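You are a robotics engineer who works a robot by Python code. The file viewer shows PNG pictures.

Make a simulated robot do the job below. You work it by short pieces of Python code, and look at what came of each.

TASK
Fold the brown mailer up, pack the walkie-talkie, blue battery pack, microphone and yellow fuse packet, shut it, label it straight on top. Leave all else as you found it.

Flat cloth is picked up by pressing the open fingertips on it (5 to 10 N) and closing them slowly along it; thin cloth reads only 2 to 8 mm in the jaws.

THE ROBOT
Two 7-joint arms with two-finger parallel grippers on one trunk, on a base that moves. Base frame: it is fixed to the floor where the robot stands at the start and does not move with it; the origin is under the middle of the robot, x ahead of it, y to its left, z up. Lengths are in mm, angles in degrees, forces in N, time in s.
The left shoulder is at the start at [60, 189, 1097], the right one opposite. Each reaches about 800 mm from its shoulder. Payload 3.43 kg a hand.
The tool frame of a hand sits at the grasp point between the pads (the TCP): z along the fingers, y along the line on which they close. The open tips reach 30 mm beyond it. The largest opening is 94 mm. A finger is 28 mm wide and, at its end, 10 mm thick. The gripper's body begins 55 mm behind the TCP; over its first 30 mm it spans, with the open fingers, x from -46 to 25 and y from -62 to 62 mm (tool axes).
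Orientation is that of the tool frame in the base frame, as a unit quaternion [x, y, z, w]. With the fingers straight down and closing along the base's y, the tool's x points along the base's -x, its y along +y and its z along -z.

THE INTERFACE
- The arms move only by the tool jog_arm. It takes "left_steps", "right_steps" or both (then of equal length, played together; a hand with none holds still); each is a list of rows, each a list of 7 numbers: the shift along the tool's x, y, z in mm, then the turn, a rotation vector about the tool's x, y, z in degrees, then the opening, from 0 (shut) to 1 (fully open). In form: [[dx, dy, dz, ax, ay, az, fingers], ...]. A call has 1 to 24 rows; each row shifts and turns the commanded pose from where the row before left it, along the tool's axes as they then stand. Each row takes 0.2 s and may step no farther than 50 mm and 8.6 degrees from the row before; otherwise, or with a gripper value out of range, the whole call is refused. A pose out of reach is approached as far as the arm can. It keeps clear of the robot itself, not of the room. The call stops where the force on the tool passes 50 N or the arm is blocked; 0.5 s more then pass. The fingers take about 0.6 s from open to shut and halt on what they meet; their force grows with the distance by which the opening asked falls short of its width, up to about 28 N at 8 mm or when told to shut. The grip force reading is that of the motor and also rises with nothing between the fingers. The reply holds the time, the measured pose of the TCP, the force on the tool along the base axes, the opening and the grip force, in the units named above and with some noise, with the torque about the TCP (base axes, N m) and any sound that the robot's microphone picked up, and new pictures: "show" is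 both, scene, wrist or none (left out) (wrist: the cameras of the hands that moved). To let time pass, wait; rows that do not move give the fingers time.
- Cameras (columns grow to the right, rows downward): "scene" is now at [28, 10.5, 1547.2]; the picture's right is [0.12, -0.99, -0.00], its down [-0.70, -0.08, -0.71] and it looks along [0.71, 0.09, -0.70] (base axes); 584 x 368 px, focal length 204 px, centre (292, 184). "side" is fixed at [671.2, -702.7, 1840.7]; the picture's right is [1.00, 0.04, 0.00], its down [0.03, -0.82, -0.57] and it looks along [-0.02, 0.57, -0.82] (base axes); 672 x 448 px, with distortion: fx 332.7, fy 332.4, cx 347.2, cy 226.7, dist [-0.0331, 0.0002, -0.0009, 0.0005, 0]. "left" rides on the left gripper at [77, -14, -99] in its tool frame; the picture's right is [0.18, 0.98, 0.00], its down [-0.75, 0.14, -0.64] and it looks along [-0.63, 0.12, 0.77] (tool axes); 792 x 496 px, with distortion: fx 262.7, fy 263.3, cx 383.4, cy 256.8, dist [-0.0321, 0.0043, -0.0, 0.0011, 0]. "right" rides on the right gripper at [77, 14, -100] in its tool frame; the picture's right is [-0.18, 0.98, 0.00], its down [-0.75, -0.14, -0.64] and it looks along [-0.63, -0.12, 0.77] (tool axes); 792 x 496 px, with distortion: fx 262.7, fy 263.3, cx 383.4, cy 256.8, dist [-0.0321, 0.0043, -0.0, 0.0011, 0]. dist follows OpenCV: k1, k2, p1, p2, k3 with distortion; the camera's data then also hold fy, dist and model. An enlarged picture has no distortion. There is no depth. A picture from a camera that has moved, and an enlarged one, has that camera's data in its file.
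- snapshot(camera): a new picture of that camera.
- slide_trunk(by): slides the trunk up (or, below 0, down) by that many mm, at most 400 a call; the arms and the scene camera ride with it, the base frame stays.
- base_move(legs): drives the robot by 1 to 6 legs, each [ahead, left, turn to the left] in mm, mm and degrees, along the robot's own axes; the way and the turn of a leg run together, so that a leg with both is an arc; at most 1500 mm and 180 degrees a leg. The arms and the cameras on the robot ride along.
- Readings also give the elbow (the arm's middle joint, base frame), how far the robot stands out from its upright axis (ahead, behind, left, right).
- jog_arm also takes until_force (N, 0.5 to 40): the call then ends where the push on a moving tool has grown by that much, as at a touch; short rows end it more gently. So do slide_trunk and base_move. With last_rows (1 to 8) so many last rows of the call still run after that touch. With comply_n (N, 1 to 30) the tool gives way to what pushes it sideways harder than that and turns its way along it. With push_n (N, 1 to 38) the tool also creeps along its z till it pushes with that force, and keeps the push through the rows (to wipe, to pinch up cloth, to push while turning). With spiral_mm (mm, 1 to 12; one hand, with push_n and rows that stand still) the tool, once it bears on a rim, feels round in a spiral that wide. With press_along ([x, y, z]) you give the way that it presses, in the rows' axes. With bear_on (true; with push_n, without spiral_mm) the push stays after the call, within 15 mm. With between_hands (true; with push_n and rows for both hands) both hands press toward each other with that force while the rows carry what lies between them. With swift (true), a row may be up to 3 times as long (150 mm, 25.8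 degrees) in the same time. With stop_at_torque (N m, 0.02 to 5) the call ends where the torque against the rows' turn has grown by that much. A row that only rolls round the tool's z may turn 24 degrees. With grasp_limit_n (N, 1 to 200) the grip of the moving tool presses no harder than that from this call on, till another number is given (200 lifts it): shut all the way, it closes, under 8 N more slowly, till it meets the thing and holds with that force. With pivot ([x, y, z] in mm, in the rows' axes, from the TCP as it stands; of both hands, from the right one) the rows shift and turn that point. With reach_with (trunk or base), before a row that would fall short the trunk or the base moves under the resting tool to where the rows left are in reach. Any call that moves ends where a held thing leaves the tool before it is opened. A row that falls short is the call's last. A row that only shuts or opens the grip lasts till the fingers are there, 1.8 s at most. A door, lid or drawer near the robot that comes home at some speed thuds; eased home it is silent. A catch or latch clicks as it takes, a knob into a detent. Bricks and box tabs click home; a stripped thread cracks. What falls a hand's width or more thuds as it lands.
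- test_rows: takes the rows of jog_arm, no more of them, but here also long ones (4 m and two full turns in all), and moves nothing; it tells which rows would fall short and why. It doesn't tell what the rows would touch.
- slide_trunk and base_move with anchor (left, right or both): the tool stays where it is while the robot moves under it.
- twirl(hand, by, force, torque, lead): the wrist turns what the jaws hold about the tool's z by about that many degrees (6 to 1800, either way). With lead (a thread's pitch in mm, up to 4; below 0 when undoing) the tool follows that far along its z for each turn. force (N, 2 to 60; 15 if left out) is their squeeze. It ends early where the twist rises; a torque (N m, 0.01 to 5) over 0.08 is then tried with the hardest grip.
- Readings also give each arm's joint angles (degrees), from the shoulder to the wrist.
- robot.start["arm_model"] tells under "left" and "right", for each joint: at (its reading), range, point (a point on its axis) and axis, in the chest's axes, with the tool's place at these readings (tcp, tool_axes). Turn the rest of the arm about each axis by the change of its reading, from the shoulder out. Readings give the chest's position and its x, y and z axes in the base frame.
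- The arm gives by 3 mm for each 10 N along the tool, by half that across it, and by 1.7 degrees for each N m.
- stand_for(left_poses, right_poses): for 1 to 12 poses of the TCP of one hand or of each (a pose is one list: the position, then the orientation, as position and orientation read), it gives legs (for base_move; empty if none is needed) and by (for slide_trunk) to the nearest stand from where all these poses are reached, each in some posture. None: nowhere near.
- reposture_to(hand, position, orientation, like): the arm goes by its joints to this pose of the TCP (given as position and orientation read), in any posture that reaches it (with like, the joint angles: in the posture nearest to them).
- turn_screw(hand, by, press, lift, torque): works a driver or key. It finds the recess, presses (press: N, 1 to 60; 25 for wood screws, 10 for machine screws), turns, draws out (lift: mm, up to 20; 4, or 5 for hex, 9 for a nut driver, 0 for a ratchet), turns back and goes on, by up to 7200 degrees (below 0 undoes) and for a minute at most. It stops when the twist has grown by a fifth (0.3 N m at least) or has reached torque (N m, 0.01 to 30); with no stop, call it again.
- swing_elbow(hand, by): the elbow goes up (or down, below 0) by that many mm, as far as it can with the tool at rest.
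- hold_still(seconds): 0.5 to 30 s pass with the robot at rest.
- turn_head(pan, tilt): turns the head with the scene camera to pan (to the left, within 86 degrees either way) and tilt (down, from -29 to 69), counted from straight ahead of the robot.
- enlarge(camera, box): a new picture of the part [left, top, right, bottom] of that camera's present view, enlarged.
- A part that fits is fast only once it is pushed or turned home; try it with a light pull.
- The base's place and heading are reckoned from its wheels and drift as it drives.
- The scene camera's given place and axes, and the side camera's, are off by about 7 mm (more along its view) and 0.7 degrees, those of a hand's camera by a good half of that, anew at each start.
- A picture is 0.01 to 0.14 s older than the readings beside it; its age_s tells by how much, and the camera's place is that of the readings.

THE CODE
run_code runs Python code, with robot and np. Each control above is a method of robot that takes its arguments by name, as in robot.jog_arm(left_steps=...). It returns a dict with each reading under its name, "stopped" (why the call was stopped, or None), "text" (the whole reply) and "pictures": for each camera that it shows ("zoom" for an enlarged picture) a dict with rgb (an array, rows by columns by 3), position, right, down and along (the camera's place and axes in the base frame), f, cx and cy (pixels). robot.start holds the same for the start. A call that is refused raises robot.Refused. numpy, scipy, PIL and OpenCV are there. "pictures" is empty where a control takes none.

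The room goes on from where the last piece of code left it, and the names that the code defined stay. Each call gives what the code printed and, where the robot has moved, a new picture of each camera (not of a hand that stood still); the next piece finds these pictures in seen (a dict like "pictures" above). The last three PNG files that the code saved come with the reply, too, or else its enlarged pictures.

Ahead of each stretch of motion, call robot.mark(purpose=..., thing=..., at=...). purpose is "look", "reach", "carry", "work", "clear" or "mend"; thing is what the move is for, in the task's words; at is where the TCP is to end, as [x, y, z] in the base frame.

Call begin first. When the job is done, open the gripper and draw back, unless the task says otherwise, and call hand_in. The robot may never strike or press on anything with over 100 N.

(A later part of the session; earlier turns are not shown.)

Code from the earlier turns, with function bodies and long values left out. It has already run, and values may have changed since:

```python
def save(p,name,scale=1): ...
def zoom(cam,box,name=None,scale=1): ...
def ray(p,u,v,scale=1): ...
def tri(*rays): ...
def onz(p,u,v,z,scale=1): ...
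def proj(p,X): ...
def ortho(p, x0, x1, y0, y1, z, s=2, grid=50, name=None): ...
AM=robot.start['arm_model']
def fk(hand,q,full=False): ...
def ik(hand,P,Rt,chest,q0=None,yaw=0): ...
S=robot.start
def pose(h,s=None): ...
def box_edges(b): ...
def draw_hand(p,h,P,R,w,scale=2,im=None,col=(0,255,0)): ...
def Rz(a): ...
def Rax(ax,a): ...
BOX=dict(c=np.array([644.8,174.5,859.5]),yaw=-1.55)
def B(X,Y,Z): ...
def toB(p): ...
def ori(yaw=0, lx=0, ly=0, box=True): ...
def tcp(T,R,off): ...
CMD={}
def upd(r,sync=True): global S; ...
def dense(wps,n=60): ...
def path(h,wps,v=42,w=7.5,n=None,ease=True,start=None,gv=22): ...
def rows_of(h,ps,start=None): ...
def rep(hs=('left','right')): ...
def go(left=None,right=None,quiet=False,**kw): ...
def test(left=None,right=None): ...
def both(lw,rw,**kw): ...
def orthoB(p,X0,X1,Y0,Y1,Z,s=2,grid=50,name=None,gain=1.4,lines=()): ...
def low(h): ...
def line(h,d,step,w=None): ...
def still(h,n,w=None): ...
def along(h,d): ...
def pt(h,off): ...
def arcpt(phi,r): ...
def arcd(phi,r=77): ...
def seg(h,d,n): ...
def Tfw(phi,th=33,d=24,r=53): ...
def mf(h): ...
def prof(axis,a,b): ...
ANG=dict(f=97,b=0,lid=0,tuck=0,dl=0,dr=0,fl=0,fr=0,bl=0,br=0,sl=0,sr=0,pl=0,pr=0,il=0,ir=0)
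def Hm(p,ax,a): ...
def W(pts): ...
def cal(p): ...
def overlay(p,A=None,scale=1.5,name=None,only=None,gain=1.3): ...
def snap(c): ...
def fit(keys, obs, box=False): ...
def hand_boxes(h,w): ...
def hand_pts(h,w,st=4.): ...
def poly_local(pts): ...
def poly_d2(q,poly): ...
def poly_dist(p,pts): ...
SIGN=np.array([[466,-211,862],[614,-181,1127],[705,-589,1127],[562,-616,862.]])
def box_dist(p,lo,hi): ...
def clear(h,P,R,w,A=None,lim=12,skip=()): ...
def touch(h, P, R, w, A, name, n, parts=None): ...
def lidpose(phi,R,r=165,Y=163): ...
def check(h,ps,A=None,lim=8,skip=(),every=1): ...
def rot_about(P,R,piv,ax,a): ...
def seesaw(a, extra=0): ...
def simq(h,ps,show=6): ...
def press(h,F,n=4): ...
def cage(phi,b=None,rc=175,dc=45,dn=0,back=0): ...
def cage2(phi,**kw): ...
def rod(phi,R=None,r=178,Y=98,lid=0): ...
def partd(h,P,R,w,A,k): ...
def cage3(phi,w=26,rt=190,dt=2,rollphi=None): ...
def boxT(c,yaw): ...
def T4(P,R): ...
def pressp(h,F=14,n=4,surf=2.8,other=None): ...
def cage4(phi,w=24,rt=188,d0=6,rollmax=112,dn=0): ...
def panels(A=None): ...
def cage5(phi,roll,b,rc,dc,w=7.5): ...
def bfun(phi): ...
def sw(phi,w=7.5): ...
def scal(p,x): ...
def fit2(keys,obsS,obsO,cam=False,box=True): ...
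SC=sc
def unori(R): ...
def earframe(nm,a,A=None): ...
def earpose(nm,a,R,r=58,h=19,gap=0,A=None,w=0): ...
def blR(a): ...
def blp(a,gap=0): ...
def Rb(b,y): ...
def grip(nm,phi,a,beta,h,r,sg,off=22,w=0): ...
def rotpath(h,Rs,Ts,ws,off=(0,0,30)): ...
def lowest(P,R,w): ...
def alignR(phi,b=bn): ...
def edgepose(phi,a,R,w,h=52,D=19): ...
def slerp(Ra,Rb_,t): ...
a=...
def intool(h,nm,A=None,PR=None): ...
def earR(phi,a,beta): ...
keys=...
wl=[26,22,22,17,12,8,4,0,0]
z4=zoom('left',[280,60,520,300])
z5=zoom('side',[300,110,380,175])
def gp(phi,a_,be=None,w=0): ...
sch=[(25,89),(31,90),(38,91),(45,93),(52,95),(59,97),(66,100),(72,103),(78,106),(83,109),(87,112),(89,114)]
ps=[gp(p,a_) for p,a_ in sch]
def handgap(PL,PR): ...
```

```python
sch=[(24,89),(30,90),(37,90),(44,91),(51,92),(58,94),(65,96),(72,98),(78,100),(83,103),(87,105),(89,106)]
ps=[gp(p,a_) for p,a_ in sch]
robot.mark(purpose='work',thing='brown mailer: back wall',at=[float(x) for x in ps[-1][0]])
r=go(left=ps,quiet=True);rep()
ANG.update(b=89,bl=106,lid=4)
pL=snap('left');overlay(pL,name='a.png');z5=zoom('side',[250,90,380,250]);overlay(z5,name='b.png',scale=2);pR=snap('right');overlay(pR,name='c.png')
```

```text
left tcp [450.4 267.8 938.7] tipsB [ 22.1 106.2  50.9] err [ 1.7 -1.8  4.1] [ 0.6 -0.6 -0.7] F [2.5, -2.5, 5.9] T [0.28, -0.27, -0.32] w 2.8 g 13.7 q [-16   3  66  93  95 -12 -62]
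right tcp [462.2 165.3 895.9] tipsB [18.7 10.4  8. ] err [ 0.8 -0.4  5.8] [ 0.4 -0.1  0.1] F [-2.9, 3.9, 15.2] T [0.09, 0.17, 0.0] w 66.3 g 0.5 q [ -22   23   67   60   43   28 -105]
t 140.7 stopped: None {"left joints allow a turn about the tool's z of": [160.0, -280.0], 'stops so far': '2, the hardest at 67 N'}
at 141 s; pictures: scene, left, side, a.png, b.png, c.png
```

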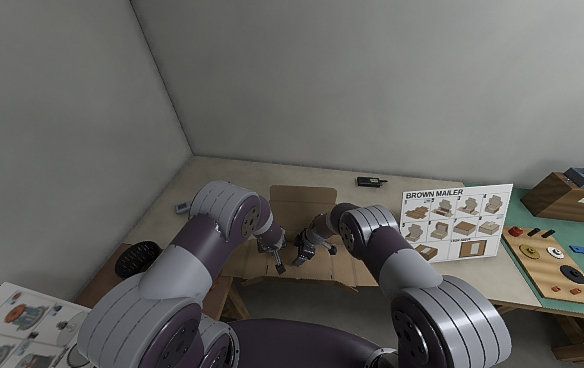

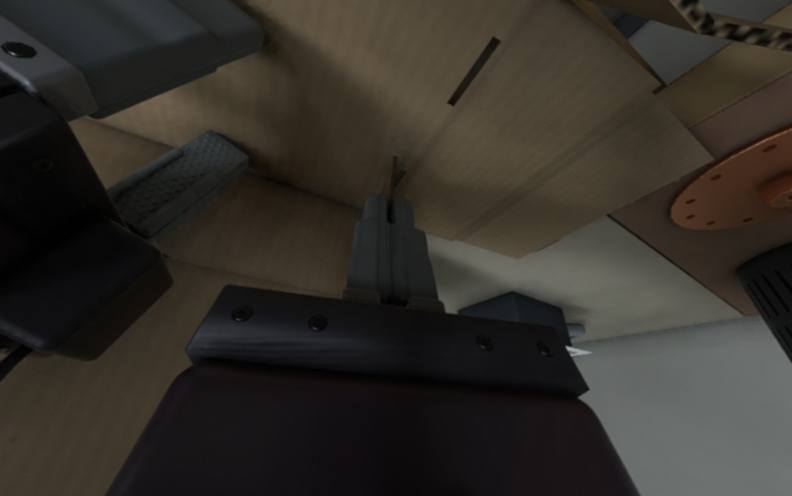

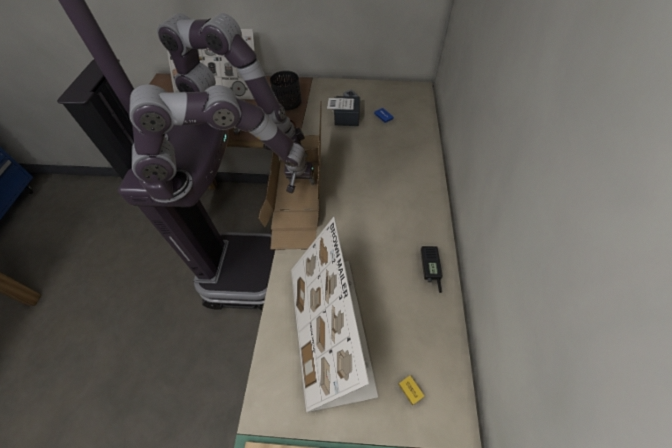

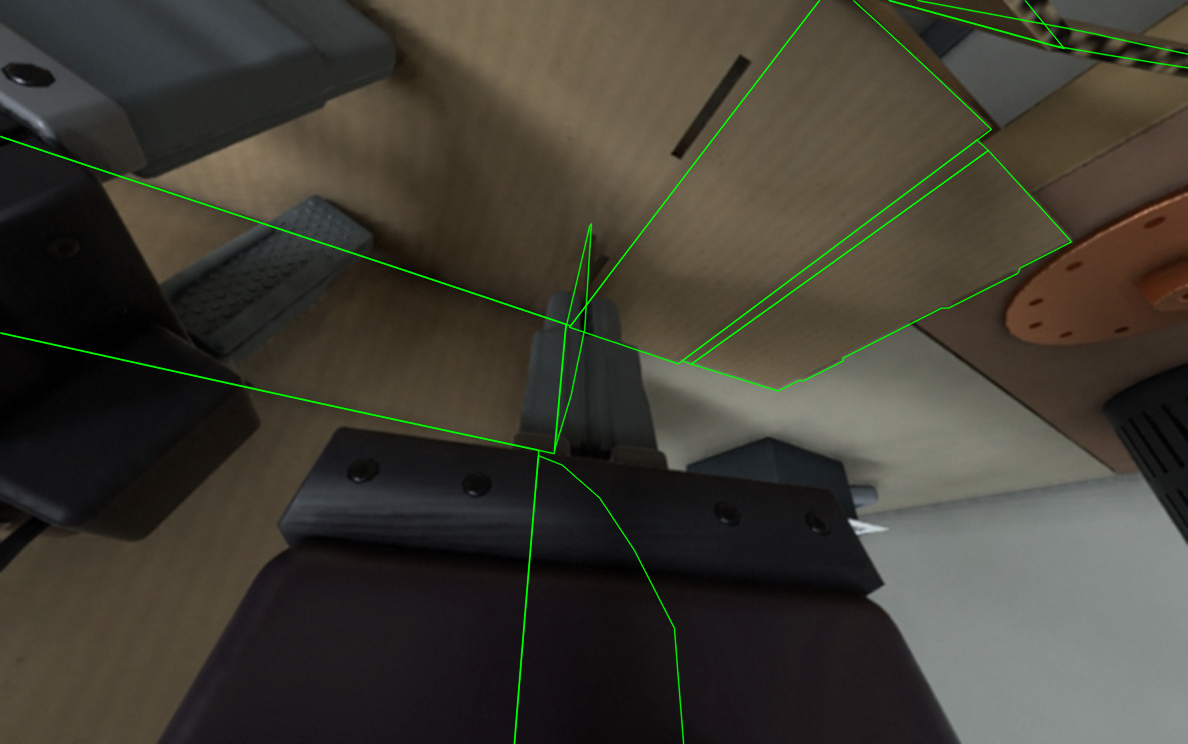

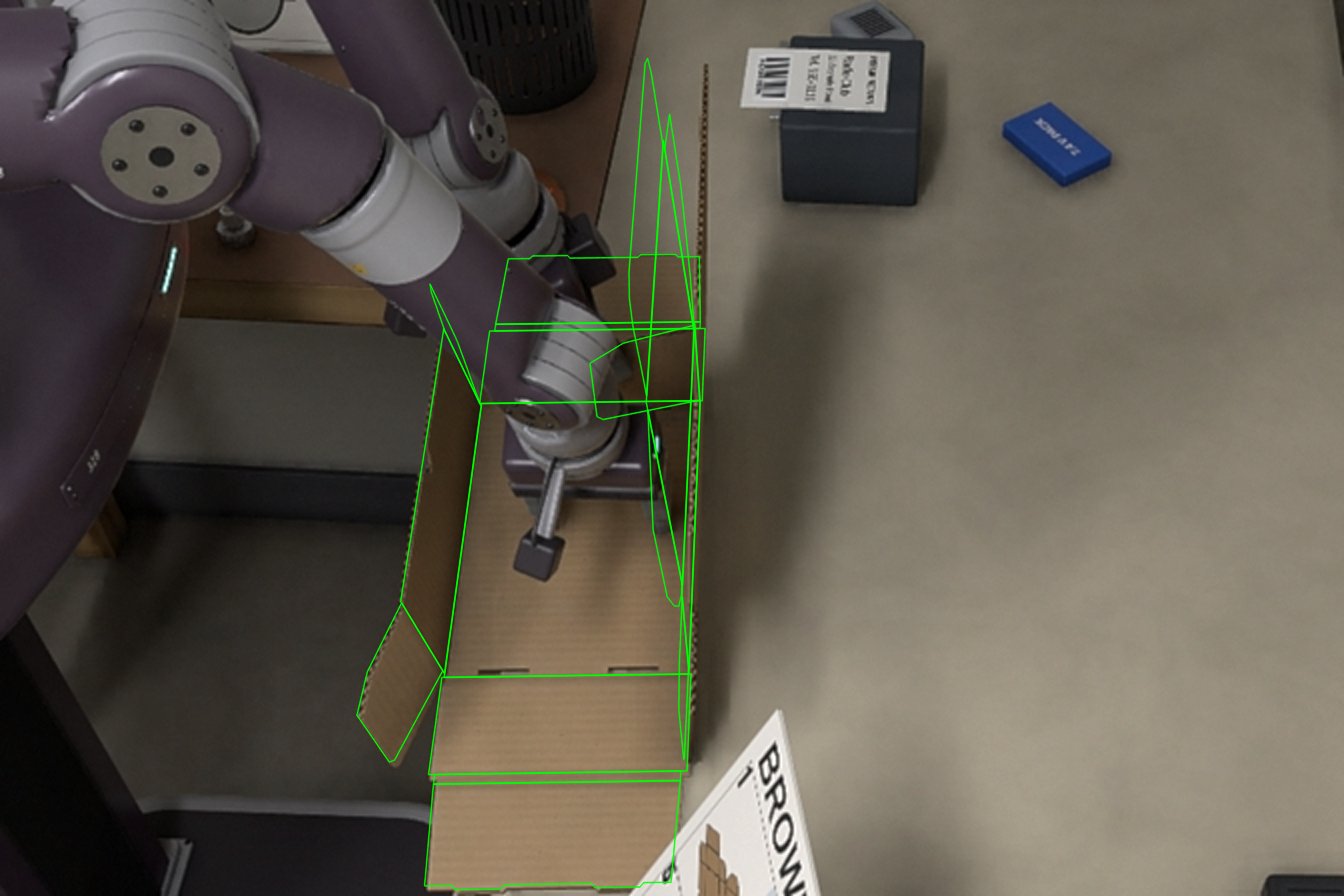

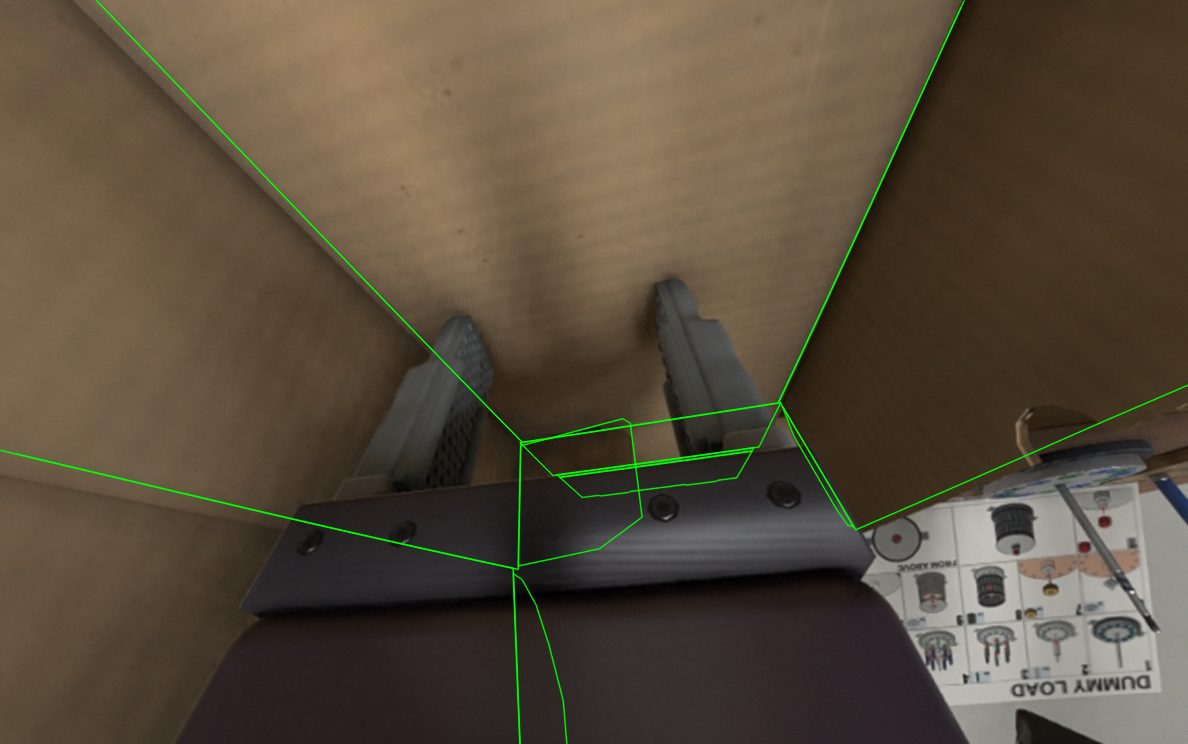

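```python
P,R,_=gp(92,108);ps=path('left',[(P-[0,0,5],R,0)],v=4,ease=False)
robot.mark(purpose='work',thing='brown mailer: back wall',at=[float(x) for x in ps[-1][0]])
r=go(left=ps,quiet=True);rep(['left'])
r=go(left=still('left',3),quiet=True,grasp_limit_n=200);rep()
ANG.update(b=91,bl=108,lid=-2)
z4=zoom('left',[280,60,520,300]);overlay(z4,name='a.png');z5=zoom('side',[250,90,380,250]);overlay(z5,name='b.png',scale=2);pR=snap('right');overlay(pR,name='c.png')
```

```text
left tcp [444.3 264.2 929.3] tipsB [ 15.9 102.7  41.4] err [-2.5 -3.1  3.1] [ 0.4 -0.8 -0.4] F [-2.2, -2.4, 6.6] T [0.06, -0.24, -0.12] w 2.5 g 12.9 q [-17   2  71  90  94 -12 -58]
t 141.7 stopped: None {"left joints allow a turn about the tool's z of": [170.0, -270.0], 'stops so far': '2, the hardest at 67 N'}
left tcp [444.3 264.2 929.3] tipsB [ 15.8 102.7  41.4] err [-2.5 -3.1  3.1] [ 0.4 -0.6 -0.6] F [-3.0, -2.1, 7.4] T [0.14, -0.19, -0.13] w 1.9 g 28.0 q [-17   2  71  90  94 -12 -58]
right tcp [462.2 165.3 896. ] tipsB [18.7 10.5  8.1] err [ 0.8 -0.4  5.9] [ 0.5 -0.1  0. ] F [-1.0, 2.0, 12.3] T [0.05, 0.22, 0.05] w 66.3 g 0.4 q [ -22   23   67   60   43   28 -105]
t 142.3 stopped: None {'left_mean force': [-3.28, -2.54, 7.08], 'right_mean force': [-0.97, 2.96, 13.12], "left joints allow a turn about the tool's z of": [170.0, -270.0], 'stops so far': '2, the hardest at 67 N'}
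at 142 s; pictures: scene, left, side, a.png, b.png, c.png
```

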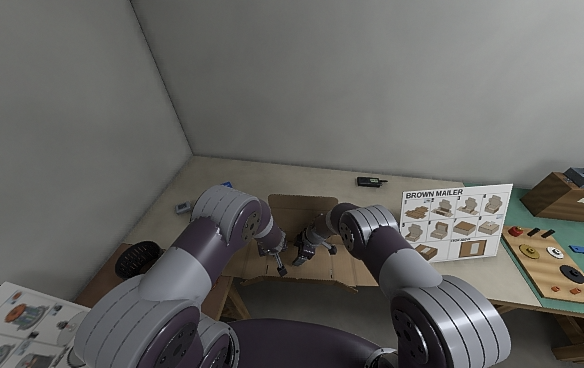

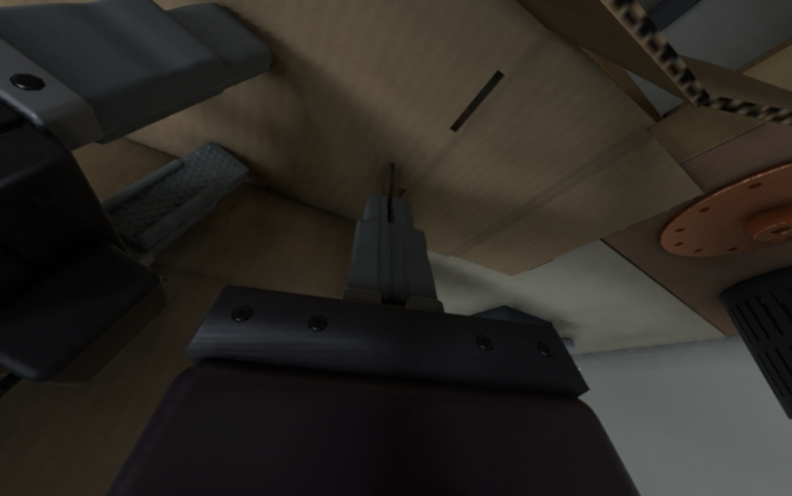

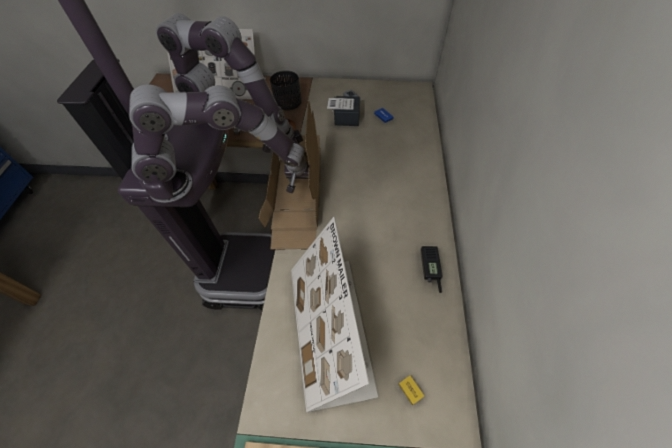

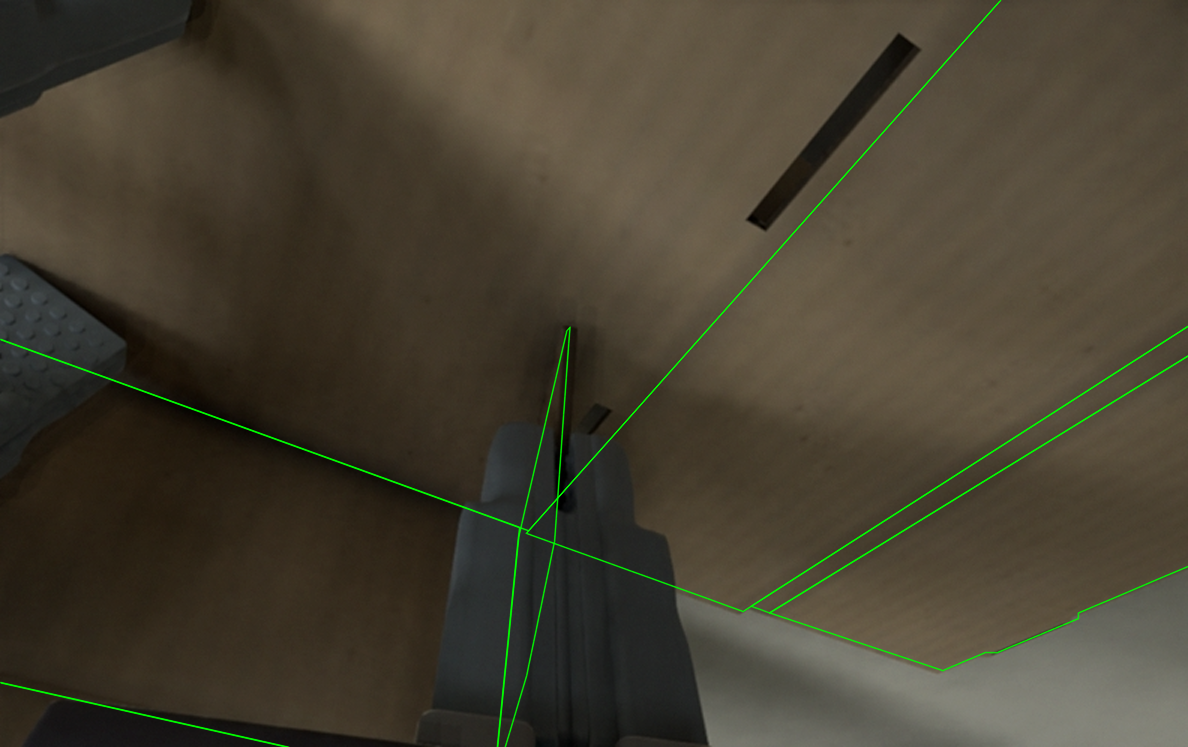

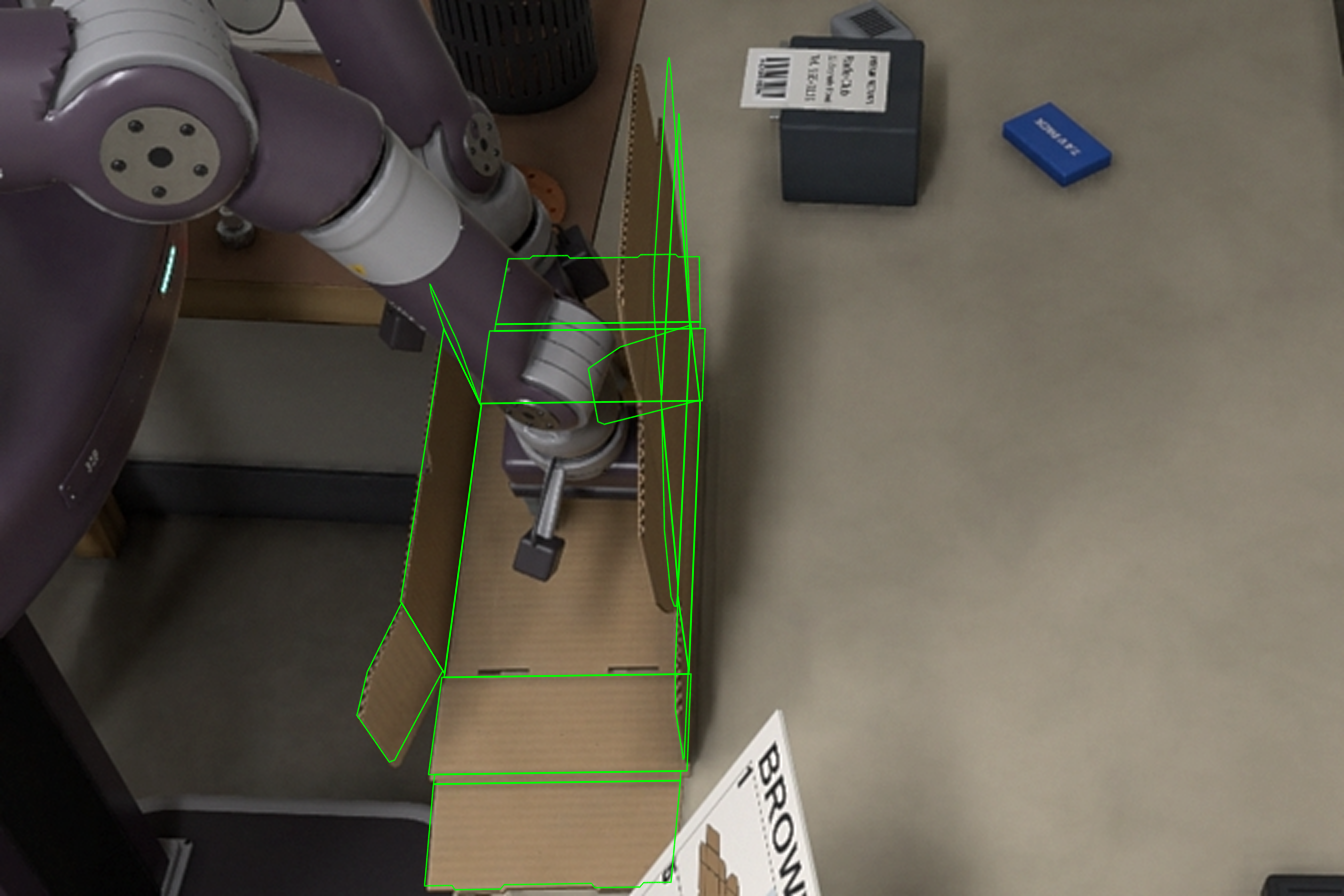

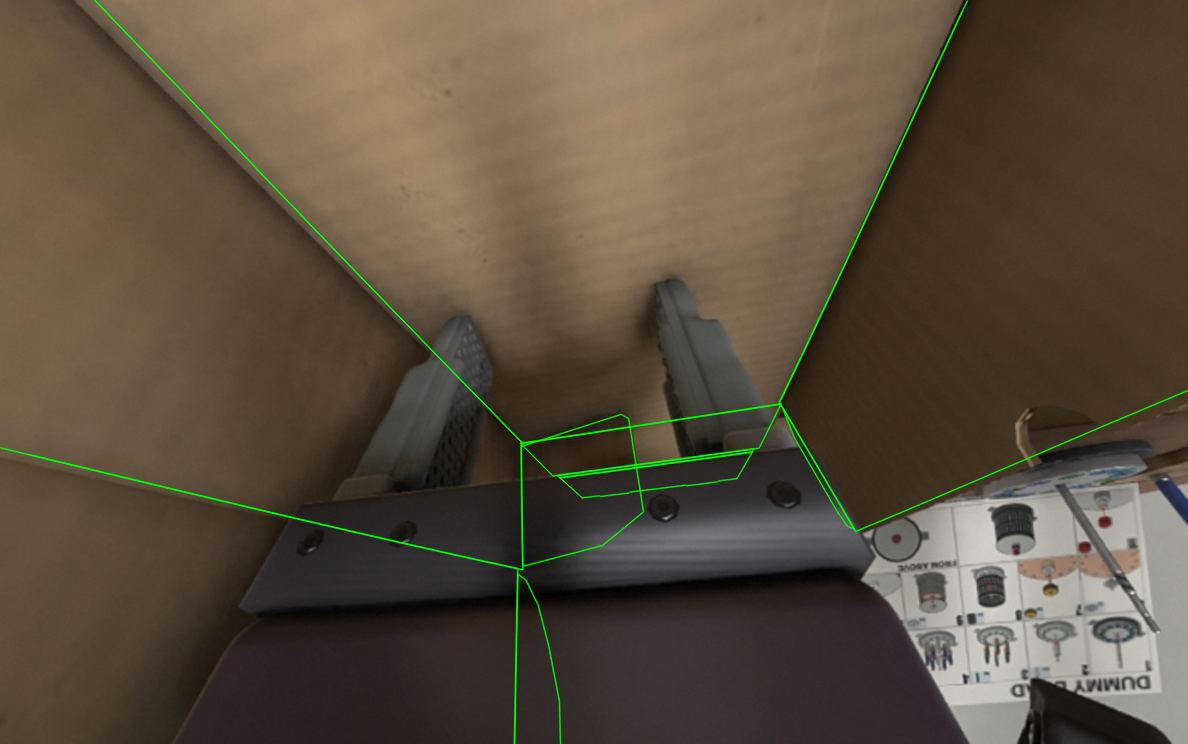

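```python
def armpts(h,q,ch=None,yaw=None):
    m=AM[h];ch=np.array(S['chest position']) if ch is None else ch;yaw=S['robot x, y, heading'][2] if yaw is None else yaw
    T=np.eye(4);out=[]
    for i in range(7):
        p=np.array(m['point'][i],float);out.append(T[:3,:3]@p+T[:3,3]);T=T@Hm(p,np.array(m['axis'][i],float),q[i]-m['at'][i])
    return np.array(out)@Rz(yaw).T+ch
A_=armpts('right',S['right_joint angles']);print(A_,S['right_elbow'],(A_-pose('right')[0])@pose('right')[1])
```

```text
[[ 104.9  -52.2 1095.3]
 [ 104.8  -52.2 1195.3]
 [ 161.9  -28.9 1341.6]
 [ 308.9   31.1 1306.8]
 [ 376.4   58.6 1248.6]
 [ 460.3   92.8 1088.6]
 [ 460.6  117.2 1023. ]] [314.3, 32.1, 1306.1] [[ 135.1  355.9 -264.2]
 [ 100.   355.7 -357.9]
 [  26.6  298.4 -486.5]
 [ -17.9  151.8 -432.3]
 [ -23.5   84.6 -367.9]
 [   0.3    1.1 -205.8]
 [   0.5    1.2 -135.8]]
at 142 s; pictures: none, as the robot has not moved
```

```python
ANG.update(b=92.5,lid=1,dr=0,br=0,bl=109,fr=-19.8)
def armline(h,q):
    A_=armpts(h,q);return np.vstack([A_[i]+(A_[i+1]-A_[i])*np.linspace(0,1,8)[:,None] for i in(2,3,4)])
def armcheck(h,ps,A=None):
    o='left' if h=='right' else 'right';q=np.array(S[h+'_joint angles'],float);ch=np.array(S['chest position']);ds=[];Lo=armline(o,S[o+'_joint angles']);Po=(*pose(o),S[o+'_gripper_width'])
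    for i,(P,R,w) in enumerate(ps):
        q,e=ik(h,P,R,ch,q,yaw=S['robot x, y, heading'][2]);L=armline(h,q);PN=panels(A[i] if isinstance(A,list) else A);Lb=(L-BOX['c'])@Rz(BOX['yaw'])
        ds.append((poly_dist(L,SIGN).min()-50,min(poly_dist(Lb,PN[k]).min() for k in('lid','tuck','dl','dr'))-50,np.linalg.norm(L[:,None]-Lo[None],axis=2).min()-110,handgap(*(((P,R,w),Po) if h=='left' else (Po,(P,R,w))))))
    ds=np.array(ds);print('  arm to sign, lid, other arm; hand gap',ds.min(0).round(),ds.argmin(0))
def brR(a): return ori(np.interp(a,[0,60,150],[52,40,15]),np.interp(a,[0,30,60,90,130],[-2,-4,-10,-17,-20]),-np.interp(a,[0,60,90,130,150],[33,33,30,24,22]))
def brp(a,gap=0): return earpose('br',a,brR(a),r=58,h=20,gap=gap)
wps=rotpath('right',[ori(88,-2,-21),ori(75,-4,-26),ori(62,-3,-30),brR(0)],[(17,-20,28),(28,-165,34),(70,-232,34),(108,-218,28)],[60,20,0,0])+[brp(0,9)]
ap=path('right',wps,v=38);check('right',ap,lim=15);simq('right',ap,4);armcheck('right',ap)
aa=list(range(0,141,10));sweep=[brp(a) for a in aa];AA=[{'br':a} for a in aa]
check('right',sweep,AA,lim=15,skip=('br',));simq('right',ap+sweep,8);armcheck('right',sweep,AA)
```

```text
right 12 rows; near: {'base': (3.0, 'tip+', 0), 'table': (5.6, 'tip+', 0), 'b': (13.4, 'root-', 0), 'lid': (4.2, 'body', 3), 'dr': (1.7, 'body', 4), 'br': (4.7, 'tip-', 7), 'sign': (0.2, 'wrist', 9)}
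    0 [ -21   22   68   61   43   28 -107    0]
    4 [   0   14   72   64   45   36 -120    0]
    7 [  15   28   62   55   39   49 -113    0]
    11 [ 11  48  38  58  43  52 -98   0]
    max step [ 6.  12.1 18.6  7.6  2.5  5.3  6.8] max err 0.0
  arm to sign, lid, other arm; hand gap [-19.   7.  67.  35.] [9 0 0 0]
right 15 rows; near: {'sr': (6.4, 'tip-', 9), 'table': (9.0, 'tip-', 9), 'sign': (12.1, 'wrist', 0), 'pr': (11.2, 'tip-', 2), 'base': (7.0, 'tip-', 12), 'fr': (8.7, 'cam', 13), 'f': (11.1, 'cam', 14)}
    0 [ -21   22   68   61   43   28 -107    0]
    4 [   0   14   72   64   45   36 -120    0]
    7 [  15   28   62   55   39   49 -113    0]
    11 [ 11  48  38  58  43  52 -98   0]
    15 [  12   38   46   68   50   45 -102    0]
    19 [  10   23   62   77   72   36 -114    0]
    22 [   4   13   73   78   91   29 -119    0]
    26 [  -7   10   75   78  105   21 -112    0]
    max step [ 6.  12.1 18.6  7.6  7.4  5.3  6.8] max err 0.0
  arm to sign, lid, other arm; hand gap [  5.  70. 149. 118.] [ 0 14 14 14]
at 142 s; pictures: none, as the robot has not moved
```

```python
def brR(a): return ori(np.interp(a,[0,60,150],[58,48,35]),np.interp(a,[0,30,60,90,130],[-15,-15,-15,-17,-19]),-np.interp(a,[0,60,90,130,150],[30,31,29,24,22]))
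def brp(a,gap=0): return earpose('br',a,brR(a),r=59,h=22,gap=gap)
wps=rotpath('right',[ori(88,-4,-20),ori(75,-11,-21),ori(66,-15,-21),ori(60,-15,-23)],[(14,-15,28),(28,-175,34),(72,-232,34),(114,-220,30)],[60,15,0,0])+[brp(0,14)]
ap=path('right',wps,v=36);check('right',ap,lim=25);simq('right',ap,4);armcheck('right',ap)
aa=list(range(0,141,10));sweep=[brp(a) for a in aa];AA=[{'br':a} for a in aa]
check('right',sweep,AA,lim=25);simq('right',ap+sweep,8);armcheck('right',sweep,AA)
```

```text
right 12 rows; near: {'base': (3.1, 'tip+', 0), 'table': (5.7, 'tip+', 0), 'b': (15.7, 'root-', 0), 'lid': (11.1, 'body', 0), 'tuck': (20.3, 'wrist', 0), 'dr': (10.1, 'body', 5), 'sr': (19.7, 'tip+', 11), 'br': (2.5, 'fin+', 11), 'pr': (24.5, 'tip+', 7), 'ir': (23.9, 'tip+', 8)}
    0 [ -22   21   69   62   43   27 -107    0]
    4 [  -3    7   79   66   49   28 -122    0]
    7 [  12   13   76   60   48   32 -124    0]
    11 [  11   29   67   50   55   40 -113    0]
    max step [5.7 8.4 6.6 4.6 5.5 2.6 8.4] max err 0.0
  arm to sign, lid, other arm; hand gap [38. 11. 64. 32.] [10  0  0  0]
right 15 rows; near: {'br': (-1.4, 'tip+', 0), 'sr': (9.0, 'tip-', 9), 'pr': (12.9, 'tip-', 2), 'table': (11.6, 'tip-', 9), 'dr': (11.3, 'motor', 0), 'ir': (17.3, 'tip-', 2), 'base': (9.6, 'tip-', 12), 'fr': (10.2, 'cam', 13), 'f': (22.6, 'cam', 14)}
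    0 [ -22   21   69   62   43   27 -107    0]
    4 [  -3    7   79   66   49   28 -122    0]
    7 [  12   13   76   60   48   32 -124    0]
    11 [  11   29   67   50   55   40 -113    0]
    15 [  13   19   75   57   61   38 -117    0]
    19 [  10   10   83   63   69   35 -118    0]
    22 [   4    3   88   66   78   29 -118    0]
    26 [  -7    3   87   67   86   20 -110    0]
    max step [5.7 8.4 6.6 4.6 5.5 2.6 8.4] max err 0.0
  arm to sign, lid, other arm; hand gap [ 49.  66. 148. 112.] [ 0 14 14 14]
at 142 s; pictures: none, as the robot has not moved
```

```python
def brR(a): return ori(np.interp(a,[0,60,150],[58,50,42]),np.interp(a,[0,30,60,90,130],[-15,-15,-15,-17,-18]),-np.interp(a,[0,60,90,130,150],[30,31,29,24,22]))
wps=rotpath('right',[ori(88,-4,-20),ori(75,-12,-21),ori(66,-15,-22),ori(60,-15,-23)],[(14,-15,28),(22,-178,34),(70,-236,34),(114,-222,30)],[60,15,0,0])+[brp(0,17)]
ap=path('right',wps,v=34);check('right',ap[2:],lim=14)
robot.mark(purpose='reach',thing='brown mailer: back right ear',at=[float(x) for x in ap[-1][0]])
r=go(left=seg('left',(0,0,-3),2),right=ap,quiet=True);rep()
pR=snap('right');overlay(pR,name='a.png');z5=zoom('side',[250,120,380,280]);overlay(z5,name='b.png',scale=2)
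```

```text
right 11 rows; near: {'br': (5.2, 'fin+', 10)}
left tcp [444.4 263.8 929. ] tipsB [ 15.9 102.3  41.1] err [-2.4 -3.5  5.8] [ 0.4 -0.6 -0.5] F [-5.6, -3.8, 12.6] T [0.13, -0.29, -0.08] w 1.9 g 28.1 q [-17   1  72  89  94 -12 -58]
right tcp [562.8 -29.4 908.6] tipsB [ 115.5 -185.6   23.6] err [ 0.9 -0.7 -1.2] [-0.3 -0.  -0. ] F [0.0, 0.1, 0.7] T [0.02, 0.03, -0.02] w 0.1 g 22.0 q [  11   30   67   49   55   40 -113]
t 145.9 stopped: None {"left joints allow a turn about the tool's z of": [170.0, -270.0], "right joints allow a turn about the tool's z of": [310.0, -70.0], 'stops so far': '2, the hardest at 67 N'}
at 146 s; pictures: scene, right, side, a.png, b.png
```

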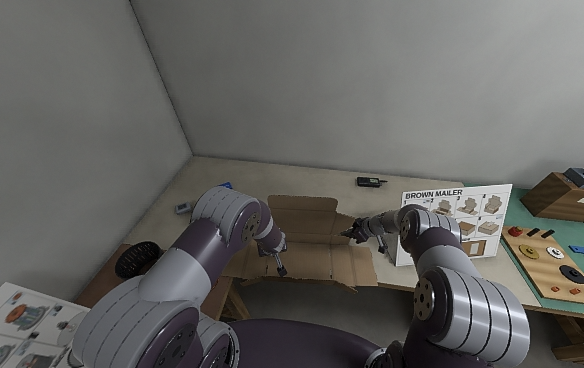

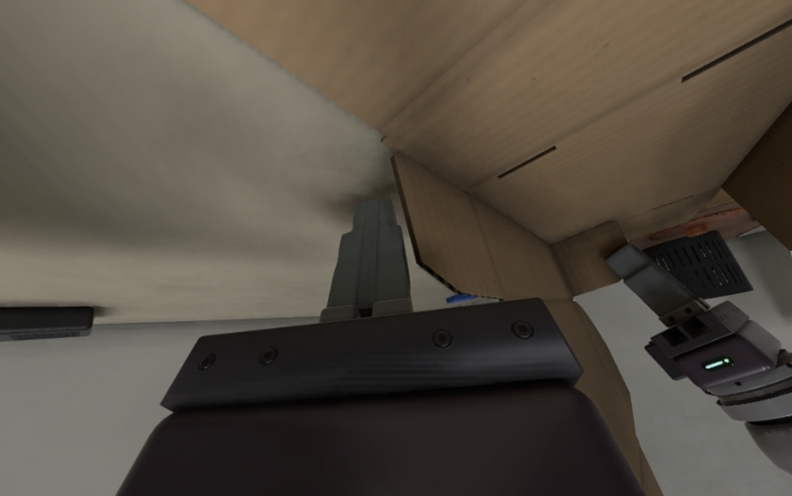

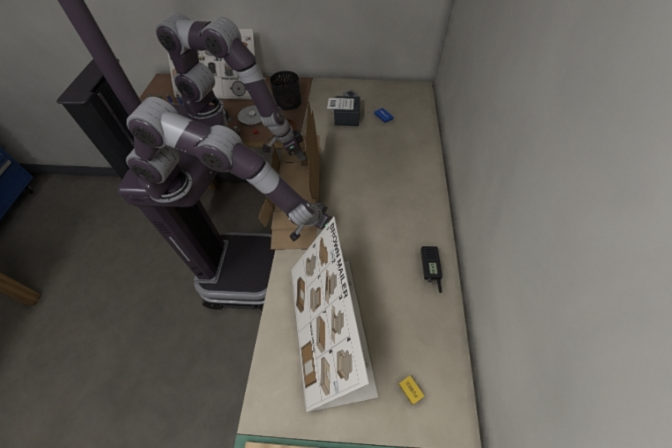

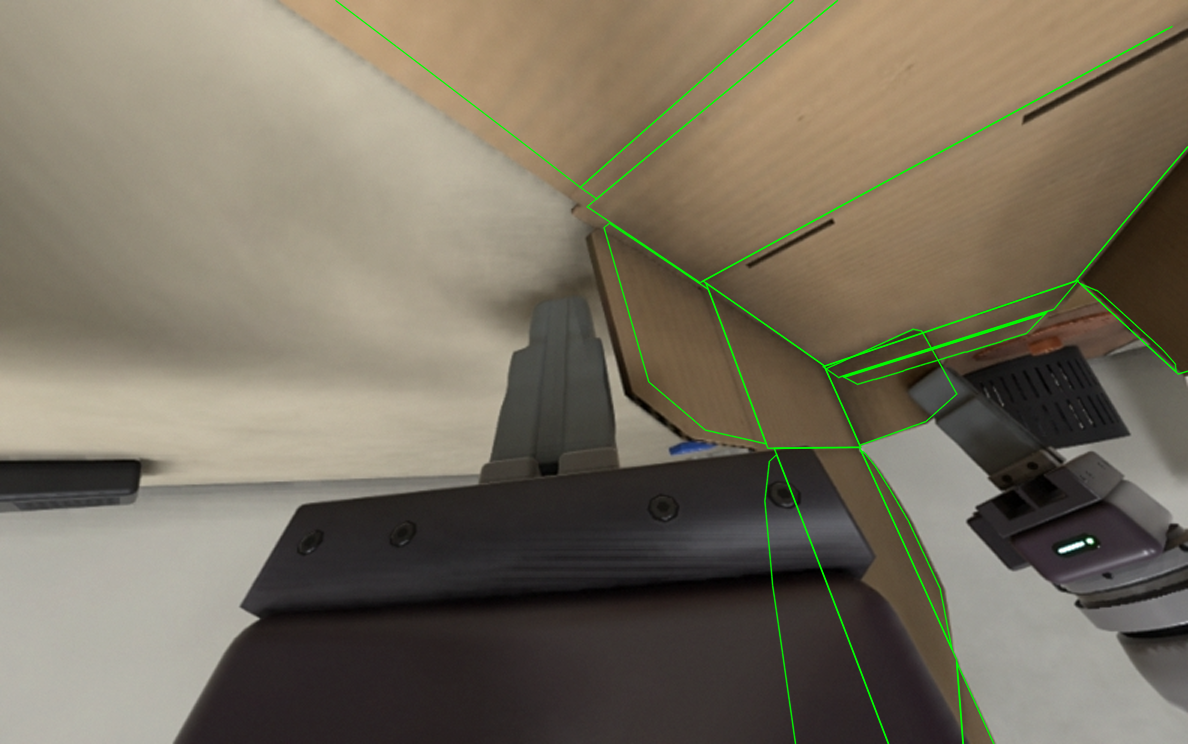

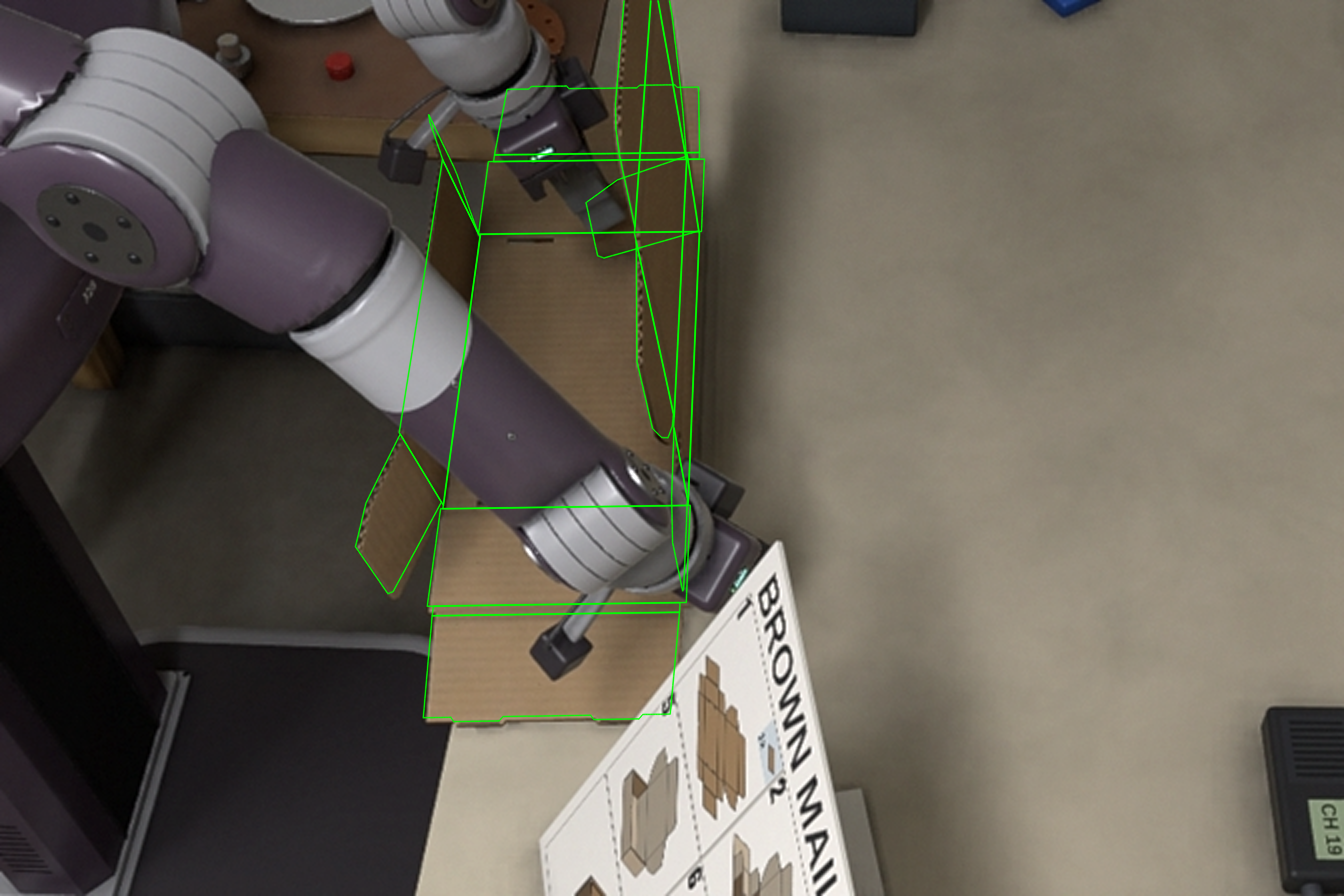

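```python
aa=[2,12,24,36,48,60,72,84,96,107,117,125,130,130,120,106,92,80,72]
sweep=[brp(a) for a in aa]
PLh,RLh=CMD['left'];PLh=PLh.copy()
lift=[np.interp(i,[2,5],[0,6.5]) for i in range(len(aa))]
robot.mark(purpose='work',thing='brown mailer: back right ear',at=[float(x) for x in sweep[12][0]])
r=go(left=[(PLh+[0,0,d],RLh,0) for d in lift],right=sweep,quiet=True);rep()
ANG.update(br=85,b=90)
pR=snap('right');overlay(pR,name='a.png');zS=zoom('scene',[250,190,390,300]);overlay(scal(zS,SC),name='b.png',scale=2)
```

```text
left tcp [448.7 265.2 929.6] tipsB [ 20.1 103.5  41.6] err [ 1.9 -2.1 -0.1] [ 0.2 -0.2 -0.2] F [-0.6, 0.7, 4.0] T [0.04, -0.03, 0.02] w 1.9 g 27.9 q [-17   3  70  89  95 -12 -58]
right tcp [474.7 -10.1 905.6] tipsB [  29.1 -161.3   20.9] err [ 0.1 -3.4 -0.3] [-0.1 -0.2 -0.1] F [-0.2, -0.1, 0.6] T [0.0, 0.01, -0.01] w 0.1 g 21.6 q [  10    9   84   63   71   34 -122]
t 150.8 stopped: None {"left joints allow a turn about the tool's z of": [170.0, -270.0], "right joints allow a turn about the tool's z of": [330.0, -60.0], 'stops so far': '2, the hardest at 67 N'}
at 151 s; pictures: scene, right, left, side, a.png, b.png
```

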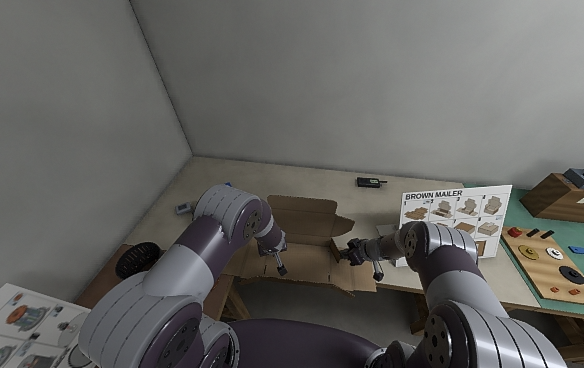

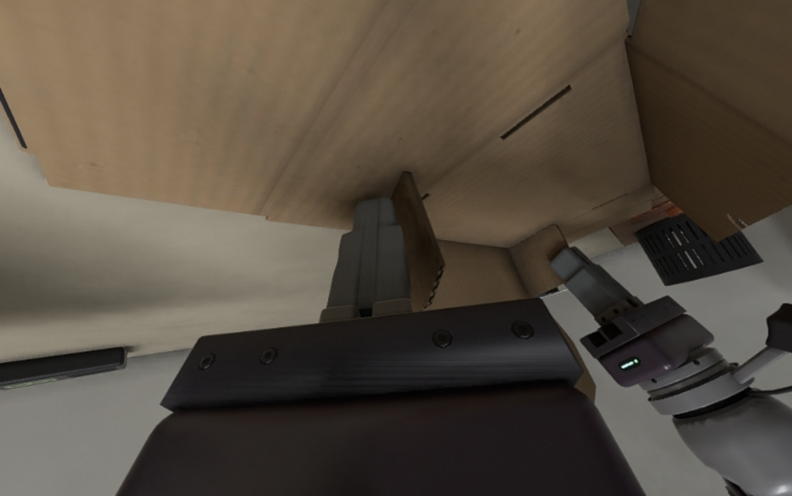

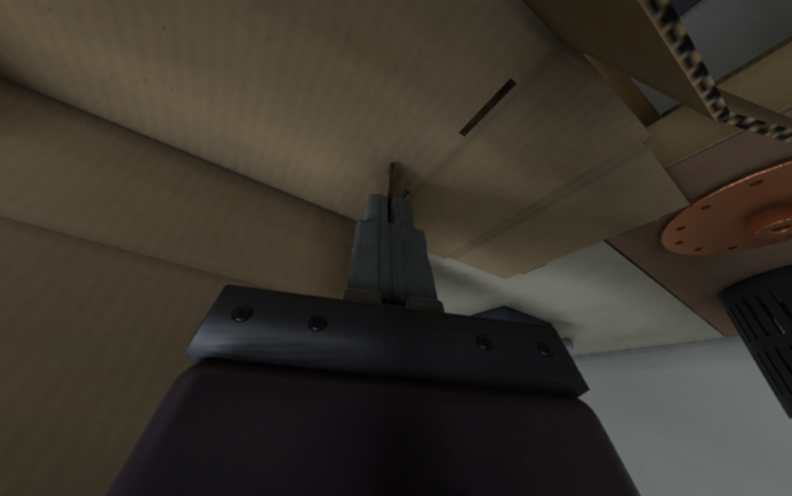

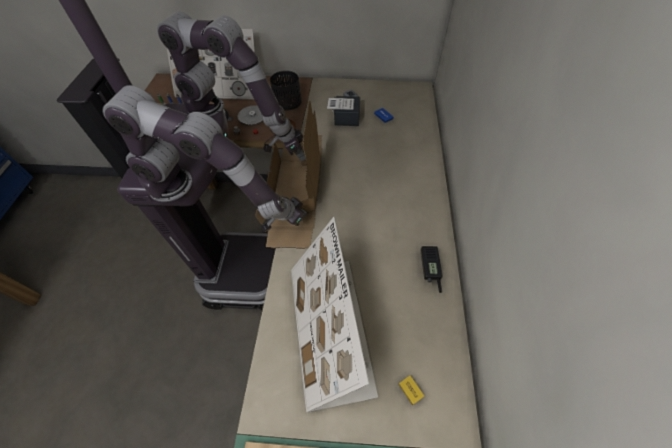

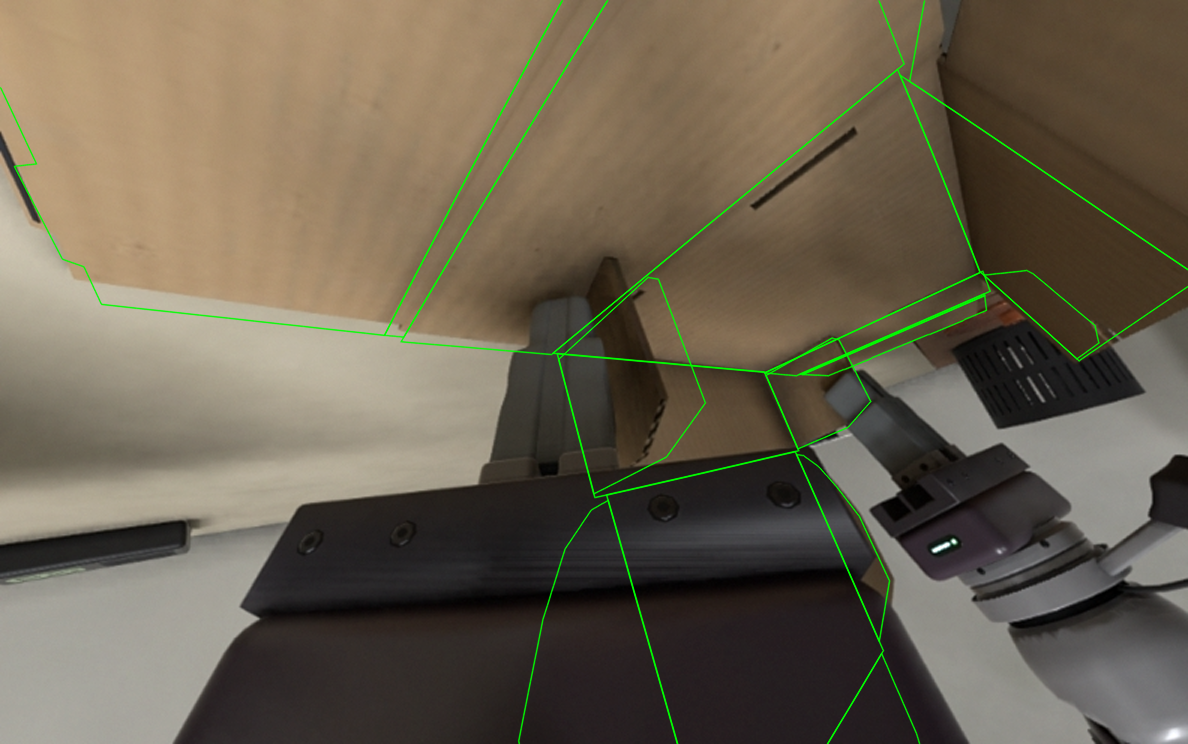

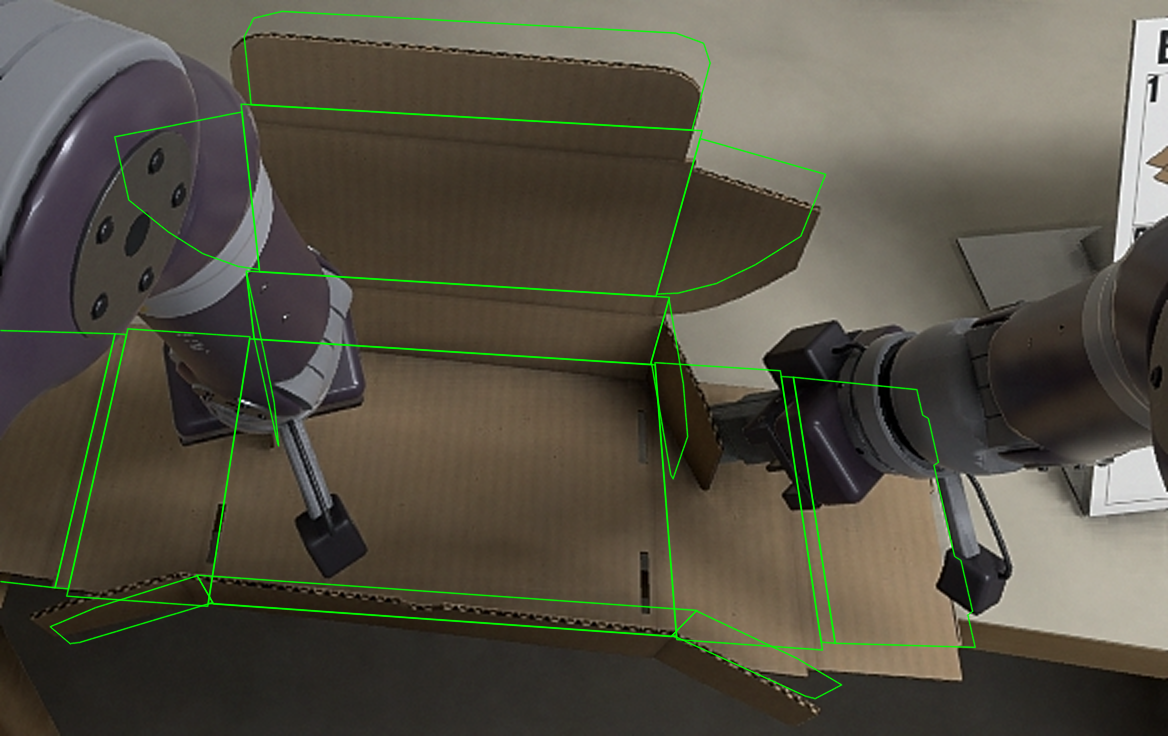

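```python
ANG.update(br=70,b=92);pL=snap('left')
obsS=[(zS,2,n,i,uv) for n,i,uv in [('ir',11,(962,680)),('sr',3,(807,676)),('fr',3,(819,712)),('f',3,(677,632)),('fl',3,(32,618)),('br',3,(722,447)),('br',5,(706,488)),('dr',5,(820,209)),('lid',3,(688,162))]]
obsO=[(pR,1.5,n,i,uv) for n,i,uv in [('sr',2,(399,330)),('ir',2,(75,279)),('base',0,(940,60)),('br',5,(610,258)),('br',3,(662,398))]]+[(pL,1,n,i,uv) for n,i,uv in [('il',2,(507,277)),('sl',2,(441,259)),('il',11,(688,204))]]
a,nb,_=fit2(['b','lid','br','f','fr','fl'],obsS,obsO);print(nb)
ANG.update(a);BOX.update(nb)
overlay(pR,name='a.png');overlay(pL,name='b.png')
print(clear('right',*pose('right'),0,lim=15))
o,u,d,n=earframe('bl',109);t=pt('left',(0,0,20.5));print(((t-o)@u,(t-o)@d,(t-o)@n))
```

```text
{'b': 91.2, 'lid': 3.4, 'br': 64.3, 'f': 77.7, 'fr': -19.9, 'fl': -20.5} [-2.8  4.6 -2.7] res [ 2.4 -1.6  1.3 -2.3  2.6  0.7  1.1 -0.4  0.8 -0.1  3.7 -0.2  0.5 -3.5  4.5 -0.8  7.3 -0.   5.7 -1.4  7.2 -3.8  0.3 -1.1  1.9 -0.1  3.7 -1.2 -3.1  3.2  2.5
  0.4 -0.2  1.1]
{'c': array([441.4, 168.8, 859.8]), 'yaw': np.float64(0.492283867108529)}
{'br': (2.6, 'tip+'), 'sr': (9.1, 'tip-'), 'table': (11.7, 'tip-')}
(np.float64(50.56492947713086), np.float64(70.88352279718735), np.float64(4.217864506028356))
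at 151 s; pictures: a.png, b.png
```

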